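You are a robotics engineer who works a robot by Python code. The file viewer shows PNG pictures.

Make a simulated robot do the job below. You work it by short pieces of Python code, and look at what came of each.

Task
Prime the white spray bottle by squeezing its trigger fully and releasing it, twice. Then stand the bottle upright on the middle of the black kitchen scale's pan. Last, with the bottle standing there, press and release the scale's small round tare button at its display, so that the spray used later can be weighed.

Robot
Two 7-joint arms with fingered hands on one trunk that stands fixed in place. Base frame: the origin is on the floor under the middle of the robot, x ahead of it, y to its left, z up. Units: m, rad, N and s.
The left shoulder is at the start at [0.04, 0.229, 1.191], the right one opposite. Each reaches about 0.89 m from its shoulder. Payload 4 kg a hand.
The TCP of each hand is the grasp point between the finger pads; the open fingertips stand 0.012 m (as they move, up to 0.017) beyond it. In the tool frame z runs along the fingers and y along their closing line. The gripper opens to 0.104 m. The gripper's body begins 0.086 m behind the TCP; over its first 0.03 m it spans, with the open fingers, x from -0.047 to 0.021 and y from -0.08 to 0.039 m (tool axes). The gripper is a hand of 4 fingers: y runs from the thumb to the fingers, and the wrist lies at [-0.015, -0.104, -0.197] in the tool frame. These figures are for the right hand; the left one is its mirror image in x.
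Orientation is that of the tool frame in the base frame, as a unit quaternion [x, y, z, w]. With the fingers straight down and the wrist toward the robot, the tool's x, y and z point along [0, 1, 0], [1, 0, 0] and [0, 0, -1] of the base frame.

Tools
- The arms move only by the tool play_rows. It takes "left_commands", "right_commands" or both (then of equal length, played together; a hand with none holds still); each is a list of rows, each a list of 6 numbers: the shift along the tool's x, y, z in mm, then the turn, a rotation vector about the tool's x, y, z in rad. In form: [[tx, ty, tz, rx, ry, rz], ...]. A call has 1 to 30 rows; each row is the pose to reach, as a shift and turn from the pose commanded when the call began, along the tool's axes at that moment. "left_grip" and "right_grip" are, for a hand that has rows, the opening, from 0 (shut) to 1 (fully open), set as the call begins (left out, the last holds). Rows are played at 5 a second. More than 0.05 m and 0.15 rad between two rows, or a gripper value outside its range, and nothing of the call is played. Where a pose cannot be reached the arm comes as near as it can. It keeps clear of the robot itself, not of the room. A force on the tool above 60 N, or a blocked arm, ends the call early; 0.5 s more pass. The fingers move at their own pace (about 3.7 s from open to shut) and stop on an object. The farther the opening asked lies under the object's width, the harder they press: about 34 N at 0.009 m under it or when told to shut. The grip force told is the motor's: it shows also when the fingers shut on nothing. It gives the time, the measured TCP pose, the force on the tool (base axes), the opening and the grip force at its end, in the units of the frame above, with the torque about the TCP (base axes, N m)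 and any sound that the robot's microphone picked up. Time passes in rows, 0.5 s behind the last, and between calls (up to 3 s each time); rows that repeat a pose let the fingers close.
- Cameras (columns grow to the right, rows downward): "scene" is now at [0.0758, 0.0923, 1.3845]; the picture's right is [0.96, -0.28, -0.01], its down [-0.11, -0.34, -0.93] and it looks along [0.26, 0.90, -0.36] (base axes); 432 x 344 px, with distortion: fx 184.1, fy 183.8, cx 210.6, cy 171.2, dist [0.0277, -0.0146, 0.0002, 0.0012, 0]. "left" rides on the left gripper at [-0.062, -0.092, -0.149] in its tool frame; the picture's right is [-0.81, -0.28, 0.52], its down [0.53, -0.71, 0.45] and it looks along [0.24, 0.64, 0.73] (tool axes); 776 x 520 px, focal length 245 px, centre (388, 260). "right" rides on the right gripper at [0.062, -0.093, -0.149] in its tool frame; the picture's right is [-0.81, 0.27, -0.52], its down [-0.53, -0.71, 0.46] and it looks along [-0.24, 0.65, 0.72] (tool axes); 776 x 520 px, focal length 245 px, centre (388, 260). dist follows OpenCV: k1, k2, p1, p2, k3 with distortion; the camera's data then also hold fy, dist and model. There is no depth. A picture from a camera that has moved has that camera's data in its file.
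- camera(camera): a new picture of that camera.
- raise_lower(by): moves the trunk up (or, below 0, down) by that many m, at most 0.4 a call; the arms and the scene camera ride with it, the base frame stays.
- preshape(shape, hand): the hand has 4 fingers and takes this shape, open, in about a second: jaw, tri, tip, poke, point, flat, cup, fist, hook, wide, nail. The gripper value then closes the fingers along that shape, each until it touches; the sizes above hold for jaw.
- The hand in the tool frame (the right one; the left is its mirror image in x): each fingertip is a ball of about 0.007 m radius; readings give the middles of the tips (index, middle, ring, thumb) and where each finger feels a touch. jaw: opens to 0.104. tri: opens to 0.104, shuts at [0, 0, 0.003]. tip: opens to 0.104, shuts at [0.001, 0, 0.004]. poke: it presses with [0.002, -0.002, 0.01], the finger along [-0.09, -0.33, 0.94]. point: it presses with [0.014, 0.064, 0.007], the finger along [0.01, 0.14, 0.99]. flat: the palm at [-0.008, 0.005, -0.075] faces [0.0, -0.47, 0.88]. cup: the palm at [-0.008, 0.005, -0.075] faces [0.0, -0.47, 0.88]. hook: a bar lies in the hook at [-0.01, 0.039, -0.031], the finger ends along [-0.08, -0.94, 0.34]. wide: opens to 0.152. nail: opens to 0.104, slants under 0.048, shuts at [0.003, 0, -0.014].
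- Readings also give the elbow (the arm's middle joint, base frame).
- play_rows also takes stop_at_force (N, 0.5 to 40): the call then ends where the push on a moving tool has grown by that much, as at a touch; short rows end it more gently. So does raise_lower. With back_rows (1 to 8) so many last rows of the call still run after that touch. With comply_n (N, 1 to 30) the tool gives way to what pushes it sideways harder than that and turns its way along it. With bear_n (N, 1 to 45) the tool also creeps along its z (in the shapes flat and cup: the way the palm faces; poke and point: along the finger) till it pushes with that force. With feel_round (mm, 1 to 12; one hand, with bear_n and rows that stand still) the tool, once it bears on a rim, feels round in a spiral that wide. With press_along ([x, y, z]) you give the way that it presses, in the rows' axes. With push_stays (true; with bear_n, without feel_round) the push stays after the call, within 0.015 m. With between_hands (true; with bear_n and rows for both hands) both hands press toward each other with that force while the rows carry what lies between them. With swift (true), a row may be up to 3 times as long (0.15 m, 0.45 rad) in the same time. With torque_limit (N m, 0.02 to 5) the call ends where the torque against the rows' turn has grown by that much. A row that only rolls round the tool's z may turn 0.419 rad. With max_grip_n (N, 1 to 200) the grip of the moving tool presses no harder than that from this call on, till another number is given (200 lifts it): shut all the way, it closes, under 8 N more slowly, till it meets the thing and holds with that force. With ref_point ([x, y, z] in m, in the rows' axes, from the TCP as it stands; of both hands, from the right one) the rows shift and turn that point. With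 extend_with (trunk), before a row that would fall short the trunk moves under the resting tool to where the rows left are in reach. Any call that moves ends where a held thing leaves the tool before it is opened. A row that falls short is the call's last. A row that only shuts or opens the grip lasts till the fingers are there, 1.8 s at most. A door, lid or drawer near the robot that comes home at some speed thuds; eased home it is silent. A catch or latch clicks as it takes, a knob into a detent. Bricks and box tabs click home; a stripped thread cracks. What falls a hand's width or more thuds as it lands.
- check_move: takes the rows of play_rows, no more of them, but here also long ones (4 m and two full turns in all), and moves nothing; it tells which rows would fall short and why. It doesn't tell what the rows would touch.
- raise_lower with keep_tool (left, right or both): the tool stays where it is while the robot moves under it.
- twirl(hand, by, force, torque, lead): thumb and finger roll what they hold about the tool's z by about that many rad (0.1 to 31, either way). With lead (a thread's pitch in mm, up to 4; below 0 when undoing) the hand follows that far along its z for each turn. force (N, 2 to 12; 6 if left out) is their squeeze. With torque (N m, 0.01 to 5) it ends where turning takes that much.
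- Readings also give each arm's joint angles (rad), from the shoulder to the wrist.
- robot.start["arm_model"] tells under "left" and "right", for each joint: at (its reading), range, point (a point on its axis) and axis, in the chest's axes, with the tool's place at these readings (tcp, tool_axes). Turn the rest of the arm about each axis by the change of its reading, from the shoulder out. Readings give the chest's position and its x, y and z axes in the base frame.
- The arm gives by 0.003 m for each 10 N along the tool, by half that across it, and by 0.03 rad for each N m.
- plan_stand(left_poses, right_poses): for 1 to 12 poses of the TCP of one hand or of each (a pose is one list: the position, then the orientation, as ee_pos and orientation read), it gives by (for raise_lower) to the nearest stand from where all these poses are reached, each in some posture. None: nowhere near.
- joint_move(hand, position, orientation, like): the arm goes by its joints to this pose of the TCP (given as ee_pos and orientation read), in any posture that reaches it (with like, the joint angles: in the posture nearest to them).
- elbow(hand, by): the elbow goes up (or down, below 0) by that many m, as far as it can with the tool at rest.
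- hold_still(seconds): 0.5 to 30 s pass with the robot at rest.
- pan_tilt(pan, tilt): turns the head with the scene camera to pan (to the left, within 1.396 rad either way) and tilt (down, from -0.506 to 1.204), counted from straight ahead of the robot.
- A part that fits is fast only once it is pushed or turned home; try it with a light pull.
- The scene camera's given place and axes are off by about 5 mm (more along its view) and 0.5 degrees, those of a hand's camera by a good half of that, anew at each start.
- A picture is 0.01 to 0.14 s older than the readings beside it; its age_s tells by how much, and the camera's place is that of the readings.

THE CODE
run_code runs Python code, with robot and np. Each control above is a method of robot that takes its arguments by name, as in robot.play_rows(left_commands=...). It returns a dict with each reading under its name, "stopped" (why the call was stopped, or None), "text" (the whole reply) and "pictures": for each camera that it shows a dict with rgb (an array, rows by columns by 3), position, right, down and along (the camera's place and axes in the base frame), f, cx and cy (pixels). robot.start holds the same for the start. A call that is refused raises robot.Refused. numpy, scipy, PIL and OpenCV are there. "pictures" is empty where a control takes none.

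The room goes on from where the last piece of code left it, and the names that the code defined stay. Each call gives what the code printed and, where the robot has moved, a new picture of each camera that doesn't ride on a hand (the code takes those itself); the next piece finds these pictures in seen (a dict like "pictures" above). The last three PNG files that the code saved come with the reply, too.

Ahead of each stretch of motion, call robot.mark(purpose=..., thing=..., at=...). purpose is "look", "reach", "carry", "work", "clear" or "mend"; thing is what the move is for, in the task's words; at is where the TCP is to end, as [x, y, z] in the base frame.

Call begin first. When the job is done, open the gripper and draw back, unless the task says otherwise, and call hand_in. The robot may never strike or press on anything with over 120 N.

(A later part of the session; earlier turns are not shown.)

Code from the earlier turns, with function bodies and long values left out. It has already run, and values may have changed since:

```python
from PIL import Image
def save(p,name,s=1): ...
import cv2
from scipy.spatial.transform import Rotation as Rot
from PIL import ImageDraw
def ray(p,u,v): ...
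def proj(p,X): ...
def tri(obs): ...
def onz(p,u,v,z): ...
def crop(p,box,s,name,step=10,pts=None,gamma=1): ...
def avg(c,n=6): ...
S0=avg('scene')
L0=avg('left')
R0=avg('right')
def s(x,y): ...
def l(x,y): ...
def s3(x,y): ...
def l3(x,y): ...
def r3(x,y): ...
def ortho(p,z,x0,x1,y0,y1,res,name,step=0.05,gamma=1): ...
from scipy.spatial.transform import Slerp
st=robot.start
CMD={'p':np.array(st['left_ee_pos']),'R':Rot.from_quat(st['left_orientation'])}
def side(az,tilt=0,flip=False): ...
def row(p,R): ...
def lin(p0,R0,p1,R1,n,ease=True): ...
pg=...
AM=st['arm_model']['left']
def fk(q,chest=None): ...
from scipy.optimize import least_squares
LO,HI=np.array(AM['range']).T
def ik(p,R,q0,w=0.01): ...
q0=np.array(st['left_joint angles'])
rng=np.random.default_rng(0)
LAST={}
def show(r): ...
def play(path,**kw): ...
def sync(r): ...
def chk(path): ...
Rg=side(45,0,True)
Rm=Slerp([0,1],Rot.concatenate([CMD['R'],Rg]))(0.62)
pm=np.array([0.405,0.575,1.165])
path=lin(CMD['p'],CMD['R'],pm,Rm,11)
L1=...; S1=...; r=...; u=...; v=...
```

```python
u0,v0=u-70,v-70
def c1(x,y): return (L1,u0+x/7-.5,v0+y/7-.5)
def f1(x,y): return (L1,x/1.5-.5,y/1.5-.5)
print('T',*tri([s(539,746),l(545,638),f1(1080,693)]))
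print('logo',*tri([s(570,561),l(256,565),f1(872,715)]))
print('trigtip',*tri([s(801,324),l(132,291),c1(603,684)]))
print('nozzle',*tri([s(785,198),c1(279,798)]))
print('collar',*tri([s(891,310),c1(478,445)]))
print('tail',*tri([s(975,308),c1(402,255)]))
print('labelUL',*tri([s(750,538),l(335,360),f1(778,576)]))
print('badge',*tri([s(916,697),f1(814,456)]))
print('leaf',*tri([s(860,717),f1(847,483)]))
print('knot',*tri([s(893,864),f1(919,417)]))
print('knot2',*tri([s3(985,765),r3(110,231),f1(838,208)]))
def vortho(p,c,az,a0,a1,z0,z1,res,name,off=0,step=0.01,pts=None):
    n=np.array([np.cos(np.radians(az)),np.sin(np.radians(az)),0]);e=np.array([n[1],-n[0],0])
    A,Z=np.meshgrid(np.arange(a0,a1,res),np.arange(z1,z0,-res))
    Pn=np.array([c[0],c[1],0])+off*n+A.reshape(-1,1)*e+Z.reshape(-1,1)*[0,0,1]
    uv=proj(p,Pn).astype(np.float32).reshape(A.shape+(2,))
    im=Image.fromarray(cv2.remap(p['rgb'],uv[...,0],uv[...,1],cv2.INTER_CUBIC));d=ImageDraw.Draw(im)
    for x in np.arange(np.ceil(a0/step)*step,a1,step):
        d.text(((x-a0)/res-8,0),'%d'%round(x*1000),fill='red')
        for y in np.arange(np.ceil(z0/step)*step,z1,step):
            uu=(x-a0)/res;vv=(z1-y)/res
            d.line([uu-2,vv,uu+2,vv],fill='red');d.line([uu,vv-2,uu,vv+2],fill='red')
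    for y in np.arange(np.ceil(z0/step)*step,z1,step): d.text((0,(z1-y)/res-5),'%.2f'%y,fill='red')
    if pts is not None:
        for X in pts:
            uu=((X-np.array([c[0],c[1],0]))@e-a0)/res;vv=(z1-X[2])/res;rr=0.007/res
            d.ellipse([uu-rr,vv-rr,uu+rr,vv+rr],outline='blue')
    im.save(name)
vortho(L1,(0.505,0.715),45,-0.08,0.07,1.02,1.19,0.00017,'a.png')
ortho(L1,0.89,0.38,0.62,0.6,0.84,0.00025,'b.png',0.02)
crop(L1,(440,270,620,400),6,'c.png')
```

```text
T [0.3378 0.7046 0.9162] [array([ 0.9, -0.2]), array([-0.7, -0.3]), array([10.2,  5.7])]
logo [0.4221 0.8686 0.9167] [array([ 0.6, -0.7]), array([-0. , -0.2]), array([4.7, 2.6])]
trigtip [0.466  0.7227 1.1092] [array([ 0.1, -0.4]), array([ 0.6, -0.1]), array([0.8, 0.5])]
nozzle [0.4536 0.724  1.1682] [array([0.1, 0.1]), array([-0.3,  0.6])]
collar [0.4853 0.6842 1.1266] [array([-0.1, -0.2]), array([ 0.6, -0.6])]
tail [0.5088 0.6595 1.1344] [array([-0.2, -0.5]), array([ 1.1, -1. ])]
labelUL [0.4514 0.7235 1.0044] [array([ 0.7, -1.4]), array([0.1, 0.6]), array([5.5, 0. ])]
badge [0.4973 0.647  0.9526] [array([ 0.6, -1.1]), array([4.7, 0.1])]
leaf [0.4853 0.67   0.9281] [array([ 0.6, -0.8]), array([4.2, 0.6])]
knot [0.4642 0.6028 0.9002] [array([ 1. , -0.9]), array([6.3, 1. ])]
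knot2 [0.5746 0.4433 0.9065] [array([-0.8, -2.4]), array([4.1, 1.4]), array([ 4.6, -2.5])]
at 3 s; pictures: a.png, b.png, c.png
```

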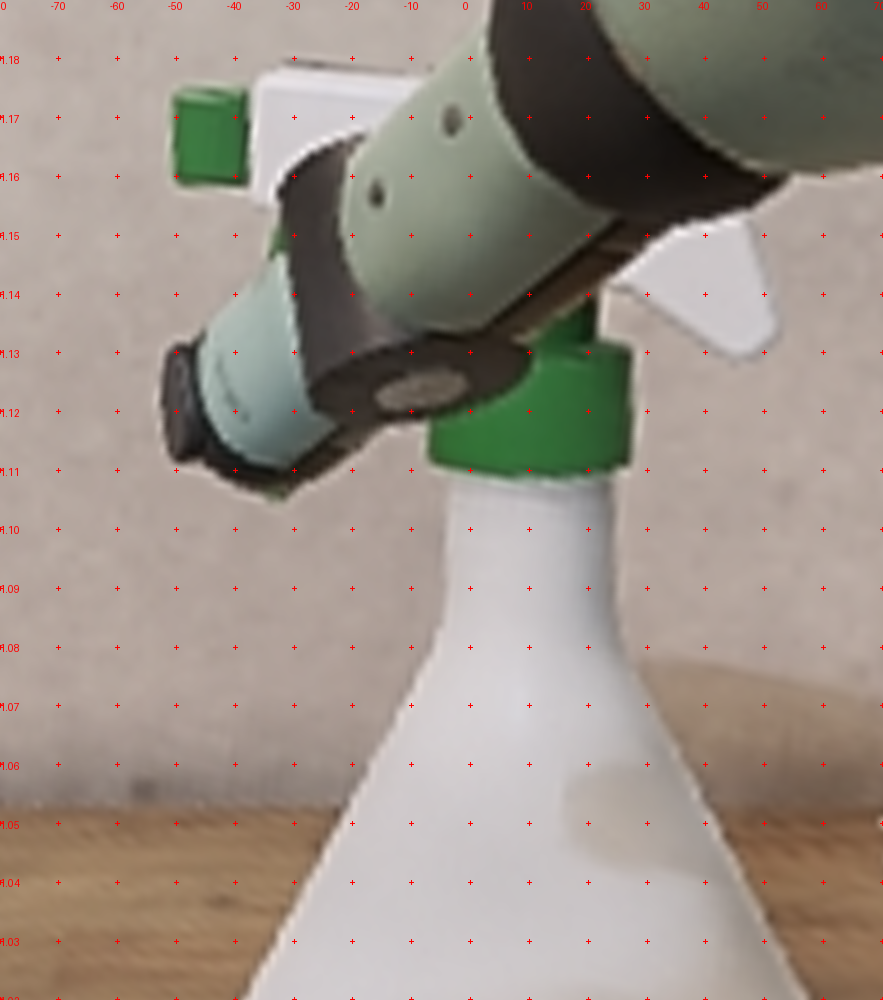

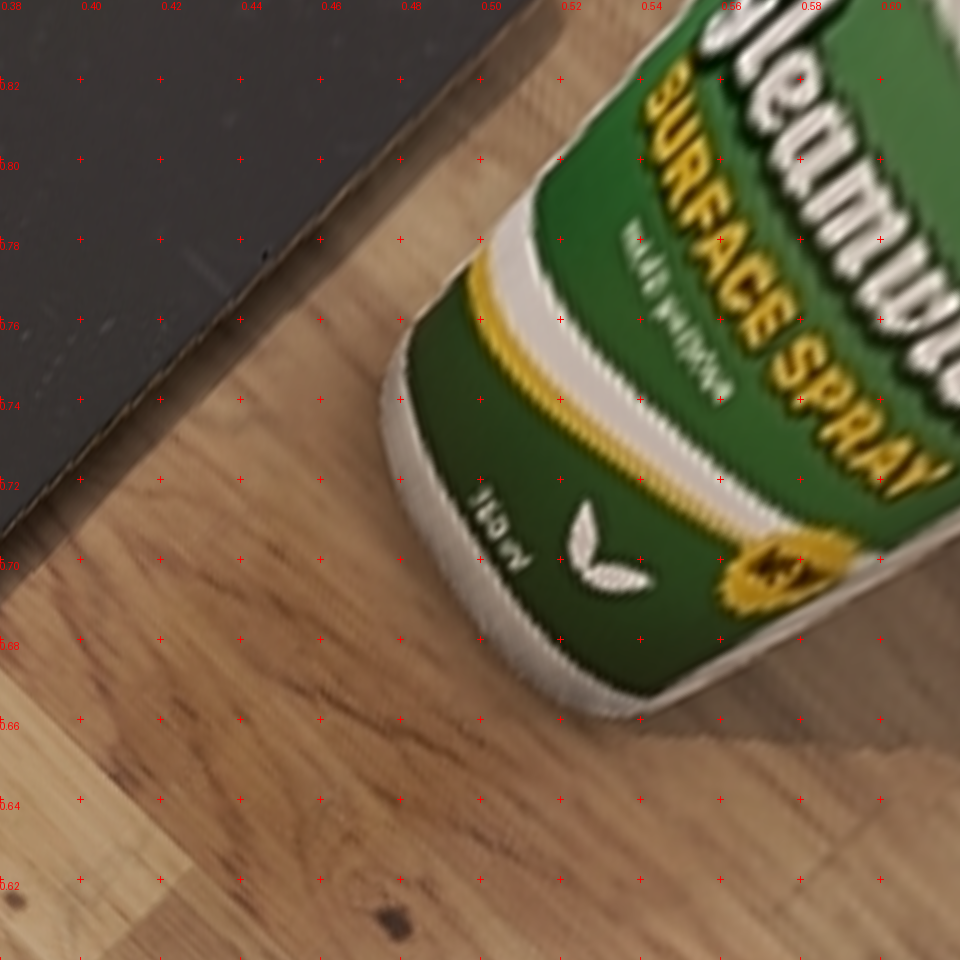

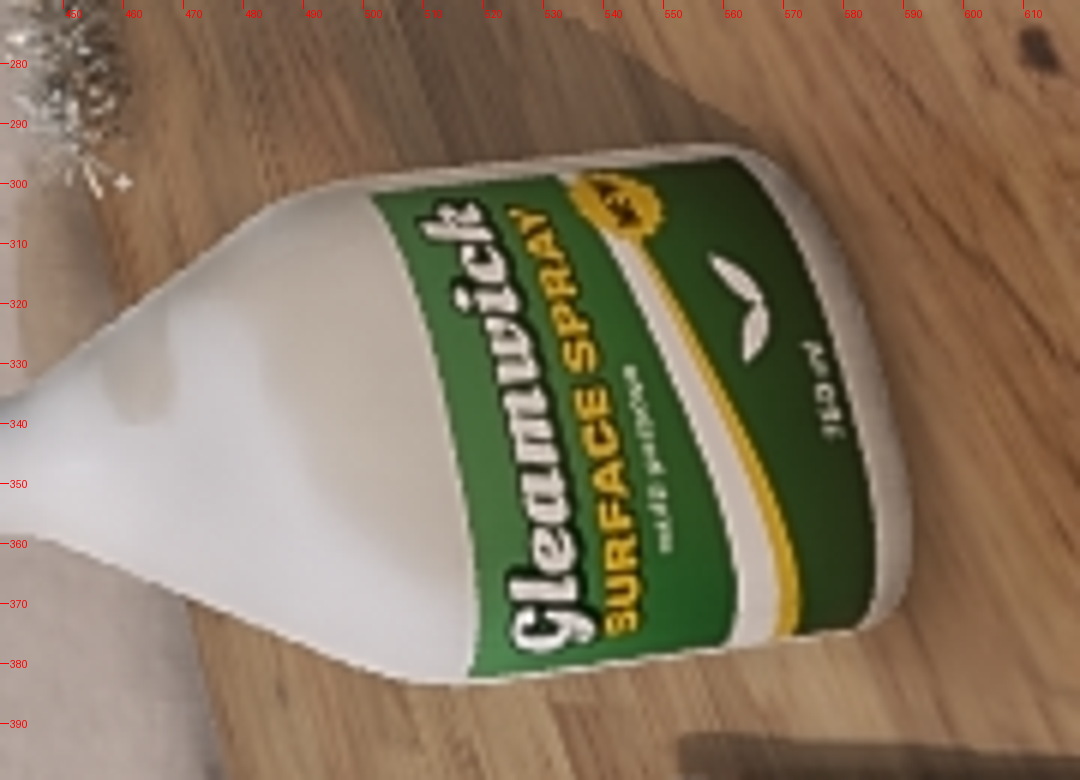

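```python
L0['tp']=np.array(st['left_ee_pos']);L0['tR']=Rot.from_quat(st['left_orientation'])
L1['tp']=np.array(r['left_ee_pos']);L1['tR']=Rot.from_quat(r['left_orientation'])
for L in (L0,L1):
    print(L['position'],L['tR'].inv().apply(L['position']-L['tp']),L['tR'].inv().apply([L['right'],L['down'],L['along']]))
print(fk(r['left_joint angles'])[0],r['left_ee_pos'])
ortho(L0,0.9,0.25,0.85,0.2,0.9,0.0007,'a.png')
ortho(L1,0.9,0.25,0.85,0.2,0.9,0.0007,'b.png')
ortho(S0,0.9,0.25,0.85,0.2,0.9,0.0007,'c.png')
```

```text
[0.2361 0.3319 1.4252] [-0.0628 -0.0929 -0.1481] [[-0.8112 -0.2748  0.5162]
 [ 0.5314 -0.7147  0.4548]
 [ 0.2439  0.6432  0.7258]]
[0.2436 0.4812 1.1815] [-0.0621 -0.0928 -0.1478] [[-0.8107 -0.2738  0.5176]
 [ 0.5316 -0.7149  0.4544]
 [ 0.2456  0.6435  0.7249]]
[0.3876 0.5737 1.1716] [0.4036, 0.5732, 1.1656]
at 3 s; pictures: a.png, b.png, c.png
```

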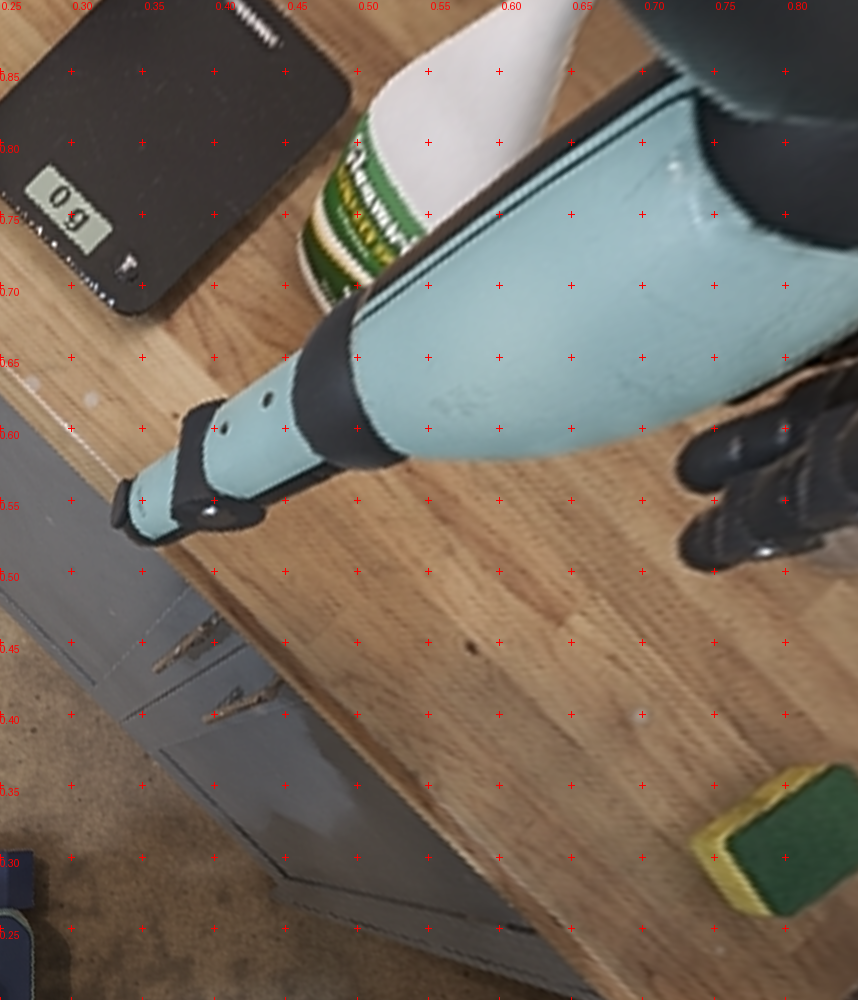

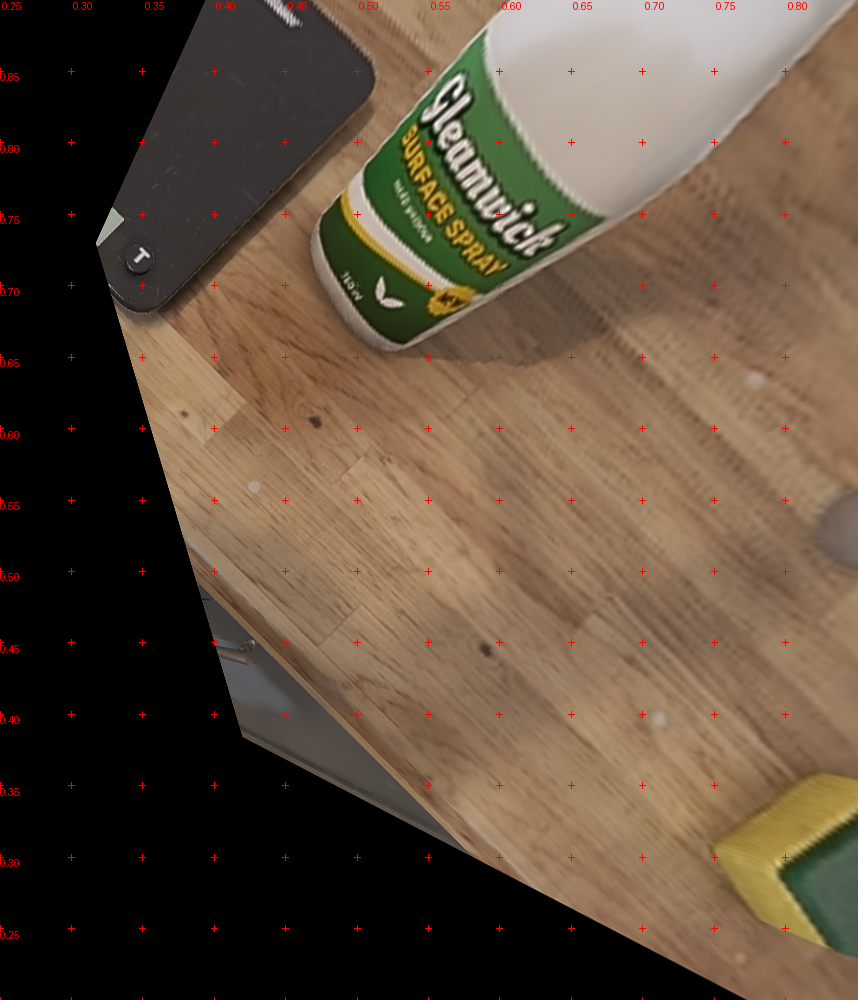

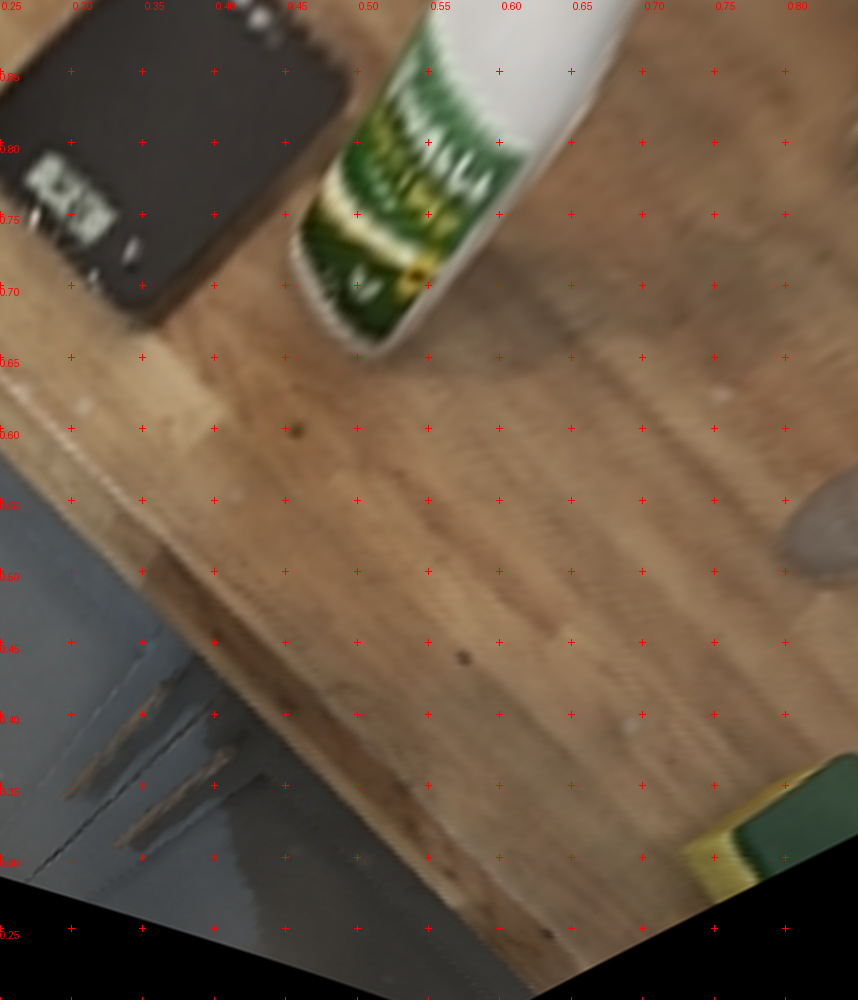

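```python
def o(p,x,y):
    uv=proj(p,[0.25+x*0.0007,0.9-y*0.0007,0.9])[0];return (p,uv[0],uv[1])
def orth_arr(p,z,x0,x1,y0,y1,res):
    X,Y=np.meshgrid(np.arange(x0,x1,res),np.arange(y1,y0,-res));Pn=np.stack([X.ravel(),Y.ravel(),np.full(X.size,z)],1)
    uv=proj(p,Pn).astype(np.float32).reshape(X.shape+(2,))
    return cv2.remap(p['rgb'],uv[...,0],uv[...,1],cv2.INTER_CUBIC)
crop(L0,(310,140,510,300),5.5,'a.png')
crop(L1,(360,20,580,240),5,'b.png')
crop(S1,(330,160,432,290),8,'c.png')
```

```text
at 3 s; pictures: a.png, b.png, c.png
```

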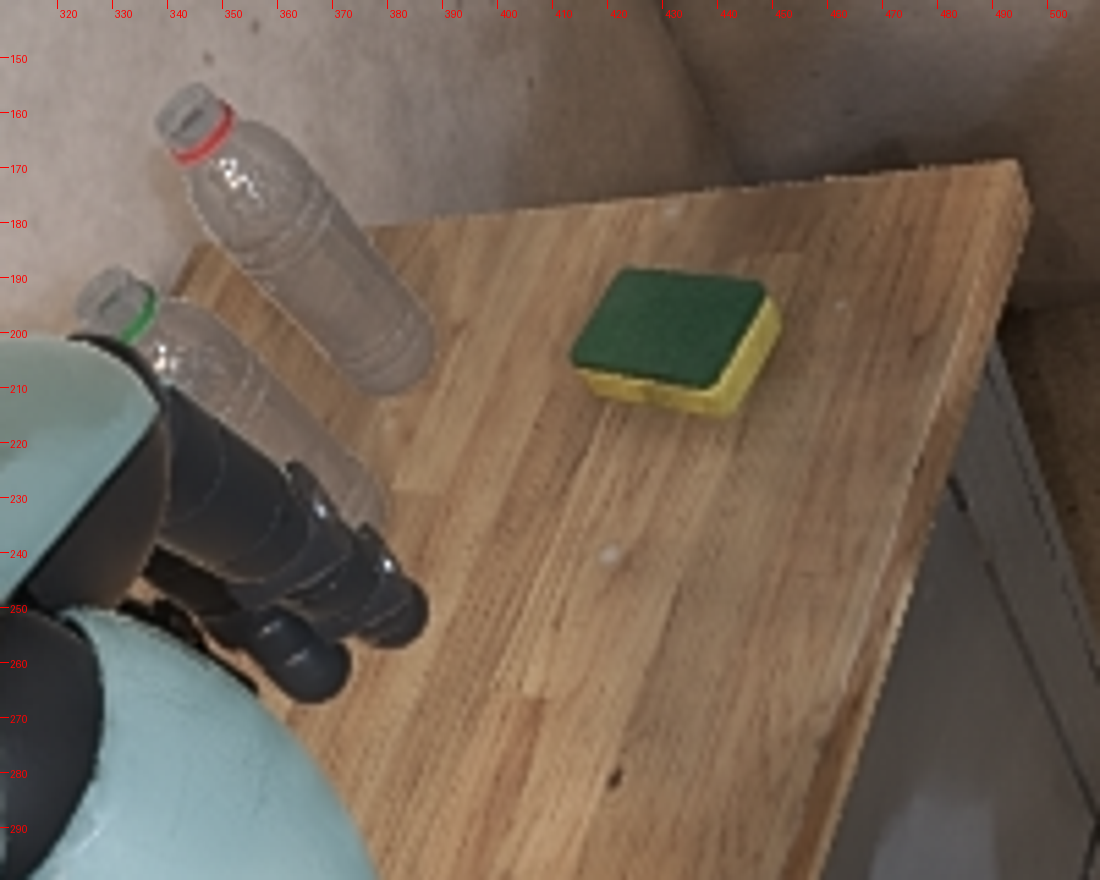

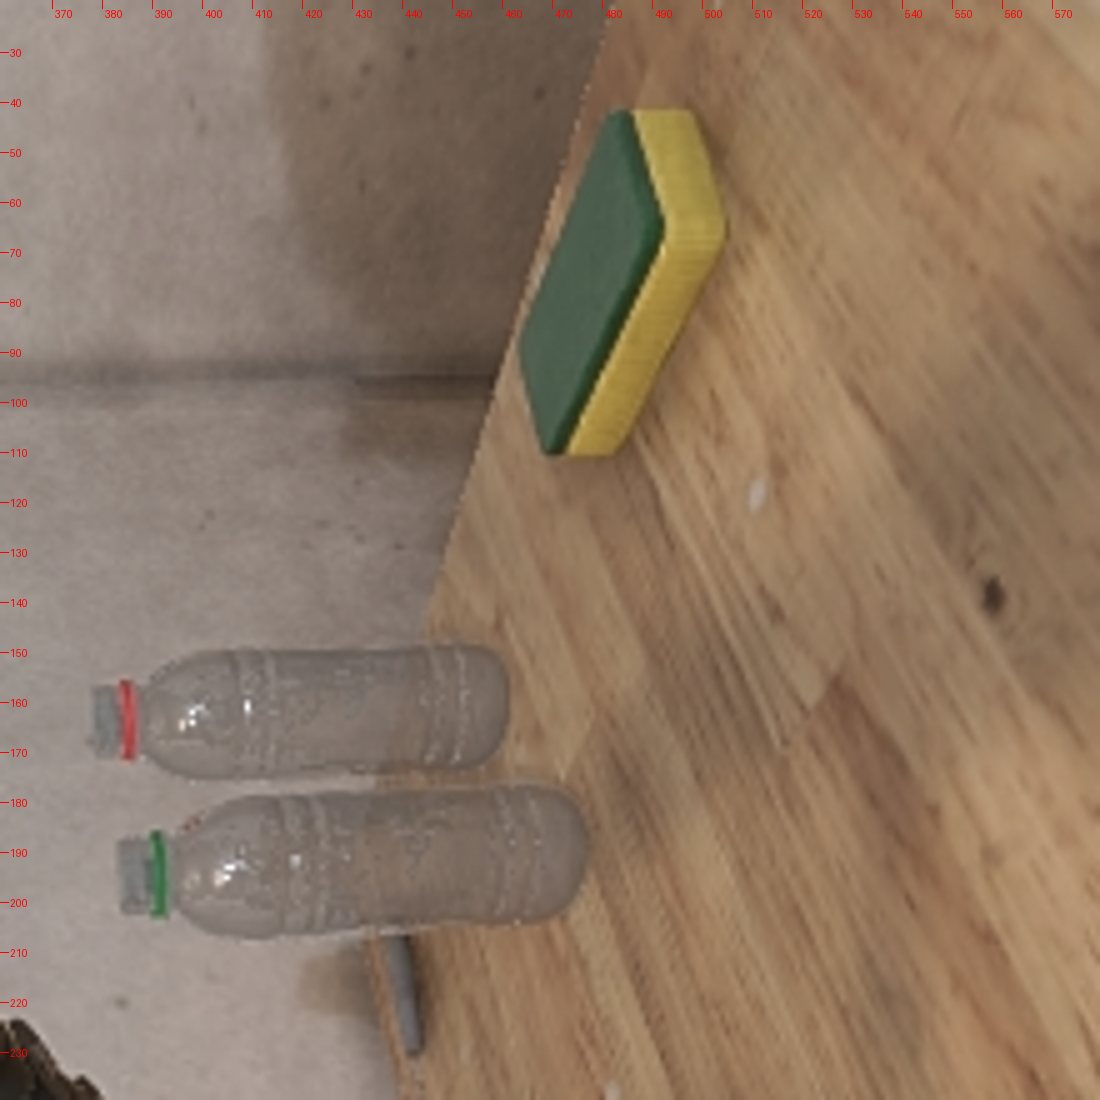

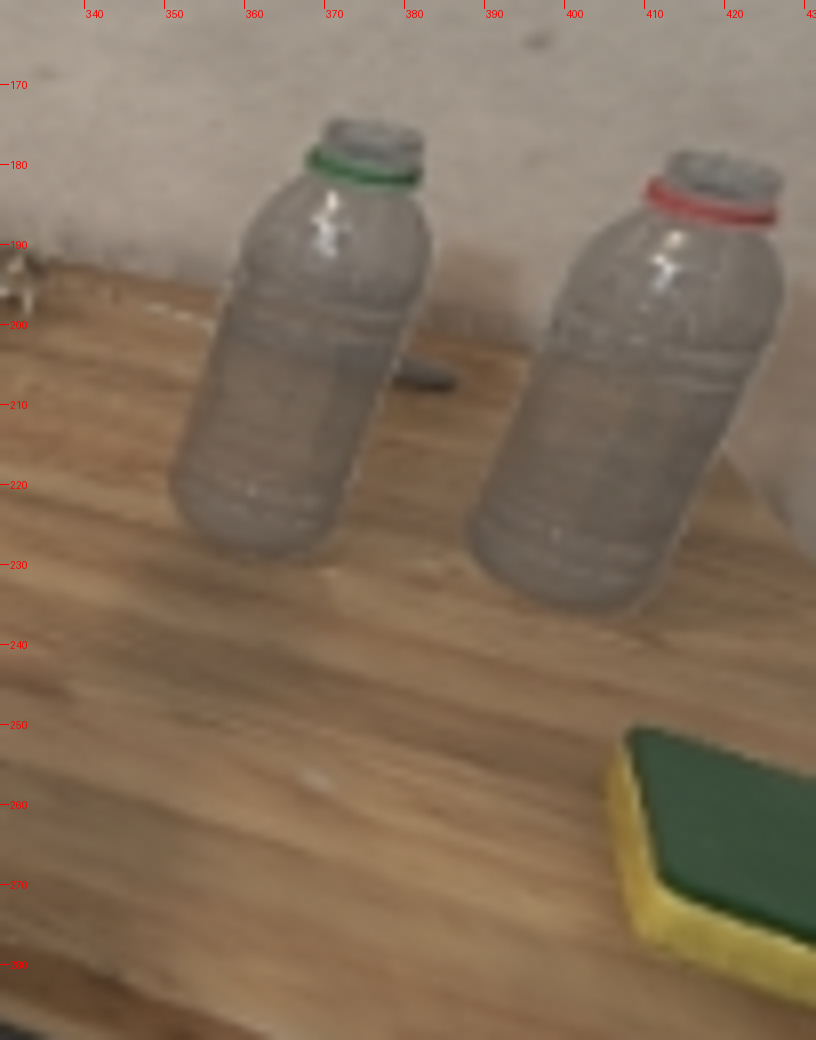

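```python
tips=np.array(r['left_fingertips'])
crop(L1,(320,200,450,420),5,'a.png',pts=L1['tp']+L1['tR'].apply(tips),gamma=0.6)
crop(L1,(540,380,776,520),5,'b.png',gamma=0.6)
crop(R0,(0,0,340,300),3.4,'c.png',20)
```

```text
at 3 s; pictures: a.png, b.png, c.png
```

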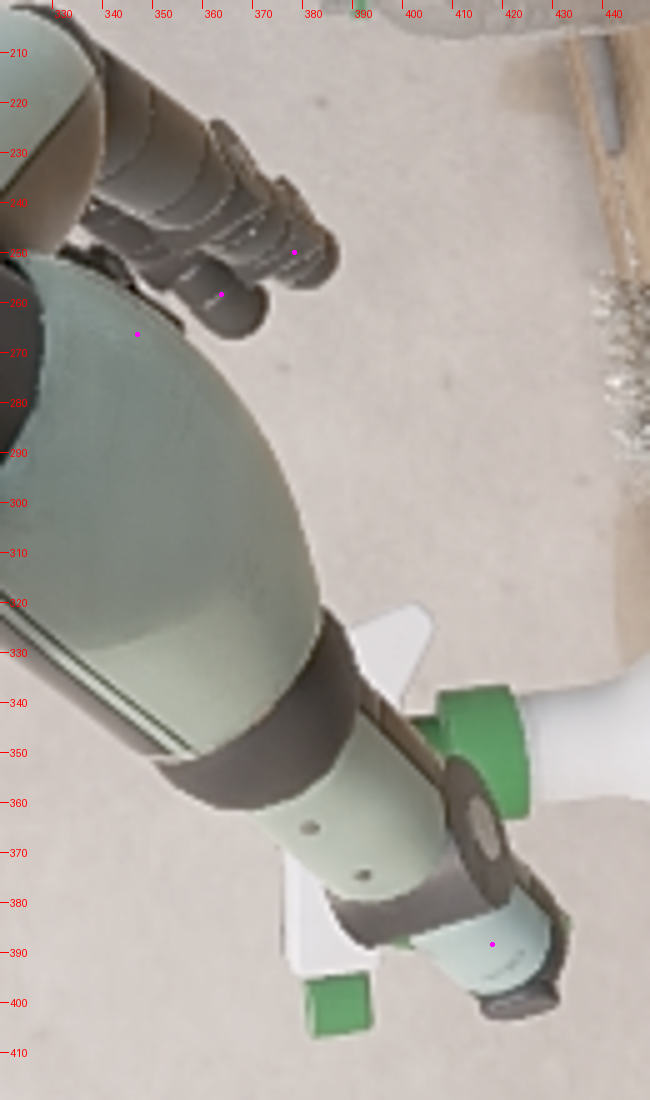

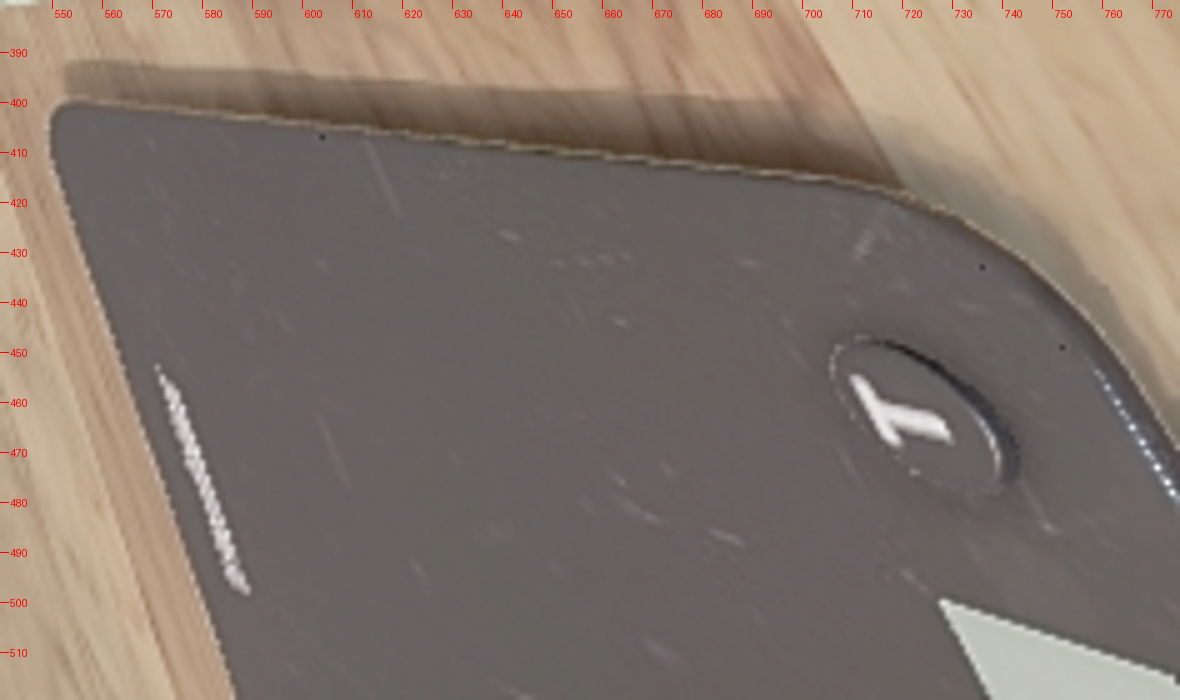

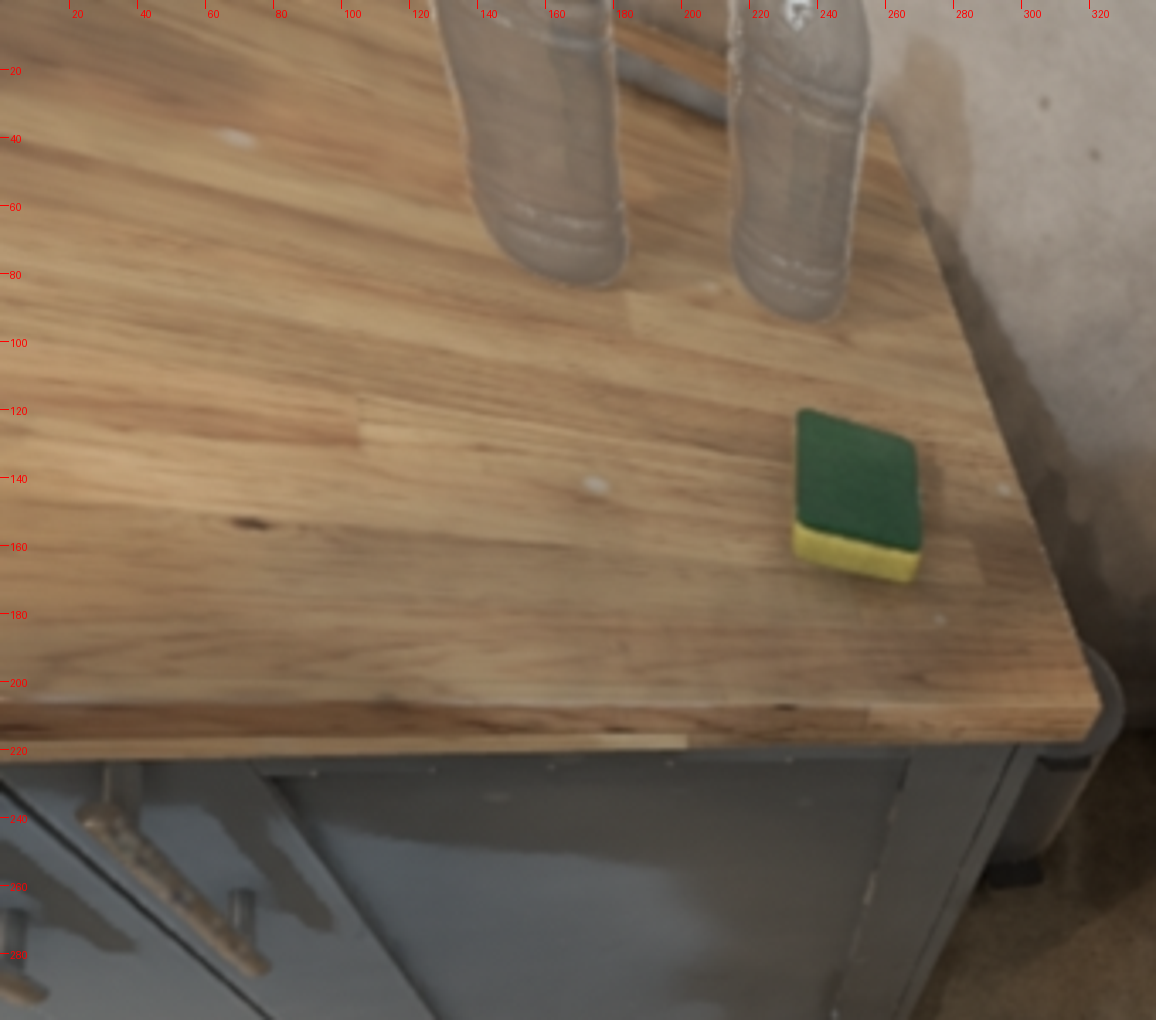

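```python
for n,p in dict(L0=L0,L1=L1,S0=S0,R0=R0).items(): p['id']=n
def la(x,y): return (L0,310+x/5.5-.5,140+y/5.5-.5)
def lb(x,y): return (L1,360+x/5-.5,20+y/5-.5)
def sc(x,y): return (S0,330+x/8-.5,160+y/8-.5)
def rc(x,y): return (R0,x/3.4-.5,y/3.4-.5)
def ls(x,y): return (L1,540+x/5-.5,380+y/5-.5)
def ll(x,y): return (L1,440+x/6-.5,270+y/6-.5)
PTS={
'c_knot2':[la(615,778),lb(992,597),o(S0,463,658),rc(250,523)],
'c_spot3':[la(610,556),lb(758,494),sc(316,779),rc(595,485)],
'c_spot4':[o(L1,755,380),o(S0,722,394),rc(236,138)],
'c_spot5':[la(841,306),o(L1,740,958),rc(939,620)],
'c_spot6':[la(672,211),rc(1004,489)],
'c_knot':[s(893,864),ll(1039,50)],
'c_dot':[l(718,463),o(L1,184,414)],
'c_spot7':[o(L1,254,486),o(S0,236,494)],
'c_spot1':[s(559,907),l(737,628)],
'c_spot2':[s(458,911),l(745,758)],
'red':[la(202,133),lb(125,720),sc(712,200)],
'green':[lb(156,874),sc(364,166)],
'wall1':[la(207,59),lb(121,1002),sc(539,41)],
'T':[s(539,746),l(546,638),ls(902,415)],
'logo':[s(570,561),l(256,565),ls(203,482)],
'dispUR':[l(508,687),ls(938,599)],
'disp':[s(431,722),l(494,789)],
'trigtip':[s(801,324),l(132,291),c1(603,684)],
'nozzle':[s(785,198),c1(279,798)],
'collar':[s(891,310),c1(478,445)],
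'tail':[s(975,308),c1(402,255)],
'G':[l(368,358),ll(552,636)],
}
del PTS['wall1']
TIPOBS=[(L1,tips[0],380.3,250.5),(L1,tips[1],366.3,260.3)]
def adj(p,m,e=None):
    q=dict(p);M=np.stack([p['right'],p['down'],p['along']],1)
    pos=p['position']+M@m[:3];M=M@Rot.from_rotvec(m[3:6]).as_matrix()
    if e is not None: pos=pos+e[:3];M=Rot.from_rotvec(e[3:]).as_matrix()@M
    q['position']=pos;q['right'],q['down'],q['along']=M.T
    if 'dist' not in p: q['cx']=p['cx']-.5;q['cy']=p['cy']-.5
    return q
def BA(verbose=True):
    views={}
    for ob in PTS.values():
        for p,_,_ in ob: views[p['id']]=p
    vk=list(views);names=list(PTS);cams='LSR'
    x0=np.r_[np.zeros(18+6*len(vk)),0.9,0,0,np.concatenate([tri(PTS[n])[0] for n in names])]
    k=18+6*len(vk)
    sig={'L':[.003]*3+[.005]*3,'R':[.003]*3+[.005]*3,'S':[.008]*3+[.01]*3}
    def unpack(x):
        m={c:x[6*i:6*i+6] for i,c in enumerate(cams)}
        V={v:adj(views[v],m[v[0]],x[18+6*i:24+6*i]) for i,v in enumerate(vk)}
        return m,V,x[k:k+3],dict(zip(names,x[k+3:].reshape(-1,3)))
    def f(x):
        m,V,pl,X=unpack(x);res=[m[c]/sig[c] for c in cams]
        res.append(x[18:k]/np.tile([.0005]*3+[.0012]*3,len(vk)));res.append(pl[1:]/0.008)
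        for n in names:
            for p,u,v in PTS[n]: res.append((proj(V[p['id']],X[n])[0]-[u,v])/0.5)
            if n.startswith('c_'): res.append([(X[n][2]-pl[0]-pl[1]*(X[n][0]-.45)-pl[2]*(X[n][1]-.7))/0.0003])
        for p,t,u,v in TIPOBS: res.append((proj(adj(p,m['L']),p['tp']+p['tR'].apply(t))[0]-[u,v])/1.2)
        return np.concatenate(res)
    sol=least_squares(f,x0,loss='soft_l1',f_scale=1.5,x_scale=0.01)
    m,V,pl,X=unpack(sol.x);sd=np.sqrt(np.diag(np.linalg.inv(sol.jac.T@sol.jac)))
    print(m,'plane',pl,sd[k:k+3])
    if verbose:
        for i,n in enumerate(names): print(n,X[n],(sd[k+3+3*i:k+6+3*i]*1000).round(1),[(p['id'],*np.round(proj(V[p['id']],X[n])[0]-[u,v],1).tolist()) for p,u,v in PTS[n]])
    return m,V,pl,X
M,V,pl,X=BA()
```

```text
{'L': array([-0.0022, -0.0006, -0.0046,  0.0036,  0.0012,  0.0014]), 'S': array([ 0.0029, -0.0023,  0.008 ,  0.0039,  0.0022, -0.0032]), 'R': array([ 0.0006, -0.0012,  0.0008,  0.0007,  0.0024,  0.0012])} plane [0.9095 0.0014 0.0017] [0.0029 0.0052 0.0052]
c_knot2 [0.5755 0.4438 0.9092] [2.2 1.5 2.4] [('L0', -0.0, 0.0), ('L1', 0.0, -0.1), ('S0', -0.2, -0.3), ('R0', 0.1, 0.0)]
c_spot3 [0.6915 0.3964 0.9093] [2.6 1.5 2.5] [('L0', -0.0, -0.1), ('L1', -0.0, -0.1), ('S0', 0.2, 0.2), ('R0', -0.2, -0.1)]
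c_spot4 [0.7563 0.6264 0.9098] [3.7 2.2 2.9] [('L1', 0.1, 0.0), ('S0', 0.1, -0.2), ('R0', 0.0, 0.0)]
c_spot5 [0.7466 0.2338 0.9091] [2.9 1.9 2.6] [('L0', -0.2, -0.0), ('L1', 0.1, -0.1), ('R0', 0.0, -0.1)]
c_spot6 [0.8869 0.2693 0.9093] [4.1 2.  2.9] [('L0', -0.1, 0.1), ('R0', 0.1, 0.1)]
c_knot [0.46   0.5992 0.9093] [2.3 1.8 2.7] [('S0', 0.2, 0.1), ('L1', 0.0, 0.1)]
c_dot [0.371  0.6049 0.9092] [2.2 1.9 2.8] [('L0', 0.1, -0.3), ('L1', 0.0, 0.1)]
c_spot7 [0.4185 0.5556 0.9092] [2.2 1.6 2.7] [('L1', 0.0, 0.0), ('S0', 0.1, -0.1)]
c_spot1 [0.3121 0.6169 0.9091] [2.4 2.5 3. ] [('S0', -0.0, -0.1), ('L0', 0.0, -0.0)]
c_spot2 [0.2719 0.6279 0.9091] [2.4 2.6 3.1] [('S0', 0.1, -0.3), ('L0', 0.1, 0.0)]
red [0.9175 0.4514 1.1081] [4.9 1.5 2.3] [('L0', 0.0, -0.0), ('L1', -0.0, 0.0), ('S0', -0.0, 0.0)]
green [0.8192 0.5221 1.1078] [5.  1.7 2.1] [('L1', 0.1, -0.0), ('S0', -0.0, -0.1)]
T [0.3334 0.693  0.9323] [2.8 4.9 5.6] [('S0', -0.0, 0.1), ('L0', -0.2, 0.3), ('L1', 0.0, -0.1)]
logo [0.4186 0.8586 0.9282] [3.4 6.6 4.8] [('S0', -0.1, -0.2), ('L0', 0.0, -0.1), ('L1', 0.0, 0.0)]
dispUR [0.3229 0.7163 0.9323] [3.  7.2 7.6] [('L0', -0.3, 0.4), ('L1', 0.0, -0.2)]
disp [0.2935 0.7331 0.9282] [2.6 6.2 6.7] [('S0', -0.3, -0.1), ('L0', 0.0, -0.1)]
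trigtip [0.4687 0.7265 1.1101] [2.6 2.8 1.6] [('S0', -0.4, 0.4), ('L0', 0.2, -0.4), ('L1', -0.1, 0.2)]
nozzle [0.4638 0.7366 1.1688] [5.9 6.6 1.4] [('S0', 0.2, 0.2), ('L1', -0.0, 0.1)]
collar [0.4952 0.6942 1.1261] [5.9 5.1 1.9] [('S0', 0.1, 0.2), ('L1', -0.1, 0.1)]
tail [0.516  0.6658 1.1356] [5.3 3.8 1.6] [('S0', -0.0, -0.0), ('L1', 0.0, -0.0)]
G [0.4524 0.7161 0.9936] [3.2 3.6 3.1] [('L0', 0.2, -0.1), ('L1', -0.0, 0.1)]
at 3 s; pictures: none, as the robot has not moved
```

```python
vortho(V['L1'],(0.4945,0.6935),36.5,-0.07,0.06,1.03,1.19,0.00015,'a.png')
vortho(V['S0'],(0.4945,0.6935),36.5,-0.07,0.06,1.03,1.19,0.0002,'c.png')
ortho(V['L1'],0.9095,0.42,0.58,0.62,0.78,0.00018,'b.png',0.02)
```

```text
at 3 s; pictures: a.png, c.png, b.png
```

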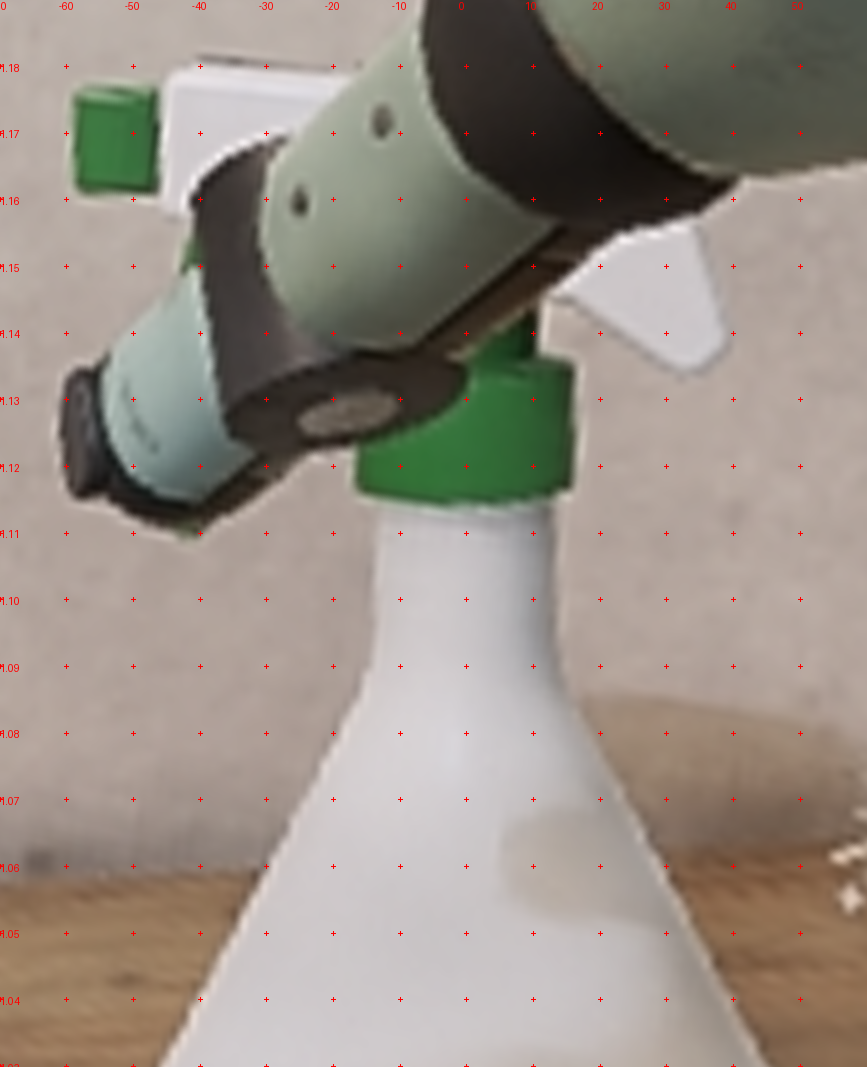

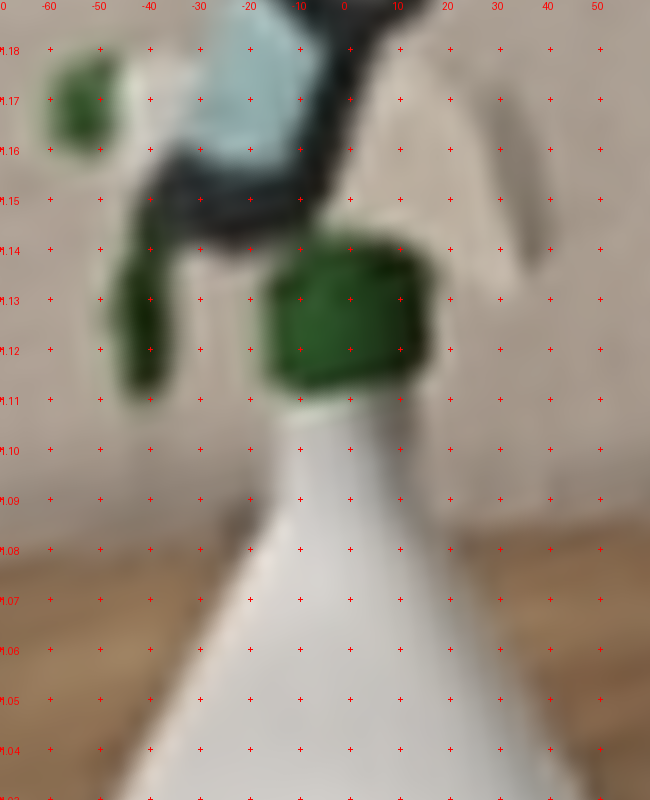

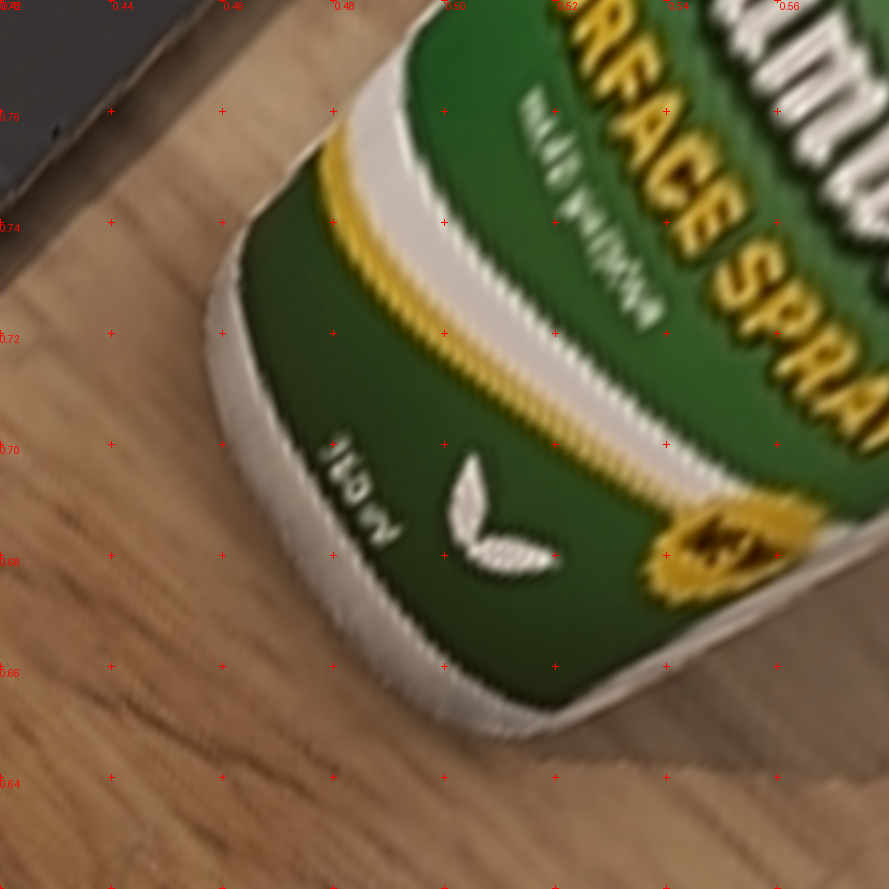

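```python
BC=np.array([0.4945,0.6935,0]);AZ=36.0
def bp(a,n,z):
    A=np.radians(AZ);return BC+a*np.array([np.sin(A),-np.cos(A),0])+n*np.array([np.cos(A),np.sin(A),0])+[0,0,z]
def tob(Xw):
    A=np.radians(AZ);D=np.atleast_2d(Xw)-BC
    return np.stack([D@[np.sin(A),-np.cos(A),0],D@[np.cos(A),np.sin(A),0],D[:,2]],1)
def wtips(r): return np.array(r['left_ee_pos'])+Rot.from_quat(r['left_orientation']).apply(r['left_fingertips'])
def grab(name,r):
    L=avg('left');L['id']=name;L['tp']=np.array(r['left_ee_pos']);L['tR']=Rot.from_quat(r['left_orientation']);return L
Rq=side(AZ,0,True)*Rot.from_euler('z',3,degrees=True)
print(Rq.as_matrix().T)
path=lin(CMD['p'],CMD['R'],bp(-0.010,-0.045,1.117),Rq,8)
if chk(path):
    robot.mark(purpose='reach',thing='white spray bottle trigger',at=bp(-0.012,0,1.117).tolist())
    r=robot.preshape(shape='tri',hand='left');print(r['left_fingertips'])
    r=play(path,left_grip=0.86)
    print(tob(wtips(r)))
    L2=grab('L2',r);S2=avg('scene')
    save(L2,'a.png',1.5)
    vortho(adj(L2,M['L']),BC,AZ,-0.07,0.06,1.03,1.19,0.00015,'b.png',pts=wtips(r))
    crop(S2,(225,135,305,230),10,'c.png')
```

```text
[[ 0.0308 -0.0423  0.9986]
 [ 0.587  -0.8079 -0.0523]
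 [ 0.809   0.5878 -0.    ]]
every row is in reach
left fingertips at the last pose, as now bent (base frame): [[0.487, 0.63, 1.107], [0.488, 0.629, 1.124], [0.486, 0.625, 1.141], [0.417, 0.724, 1.119]]
[[-0.0081, 0.0584, 0.0031], [0.0091, 0.0586, 0.0043], [0.0248, -0.007, -0.0524], [-0.0003, -0.0584, 0.0016]]
err mm [-2.0164  0.9602  0.4   ] rot [-0.0002 -0.0051 -0.0046]
clock: 6.3
left_ee_pos: [0.4502, 0.6761, 1.1174]
left_orientation: [0.677, 0.2, 0.669, -0.234]
left_wrist_force: [-1.2, 1.3, 1.0]
left_ft_torque: [0.01, -0.02, -0.02]
left_width: 0.0894
left_gripper_force: 0.0
left_shape: tri
left_fingertips: [[-0.0087, 0.0525, 0.0046], [0.0095, 0.0522, 0.004], [0.0251, -0.0074, -0.0546], [-0.0004, -0.0532, 0.0026]]
left_joint angles: [-0.117, 0.714, 1.025, 1.822, 1.508, -0.969, -2.229]
left_elbow: [0.0257, 0.475, 0.9506]
left joints allow a turn about the tool's z of: [3.142, -6.283]
chest position: [0.0164, 0.0001, 1.1909]
[[ 0.0401 -0.0417  1.1061]
 [ 0.0407 -0.0423  1.1243]
 [-0.0184 -0.1007  1.1426]
 [-0.0651 -0.0432  1.1196]]
at 6 s; pictures: scene, a.png, b.png, c.png
```

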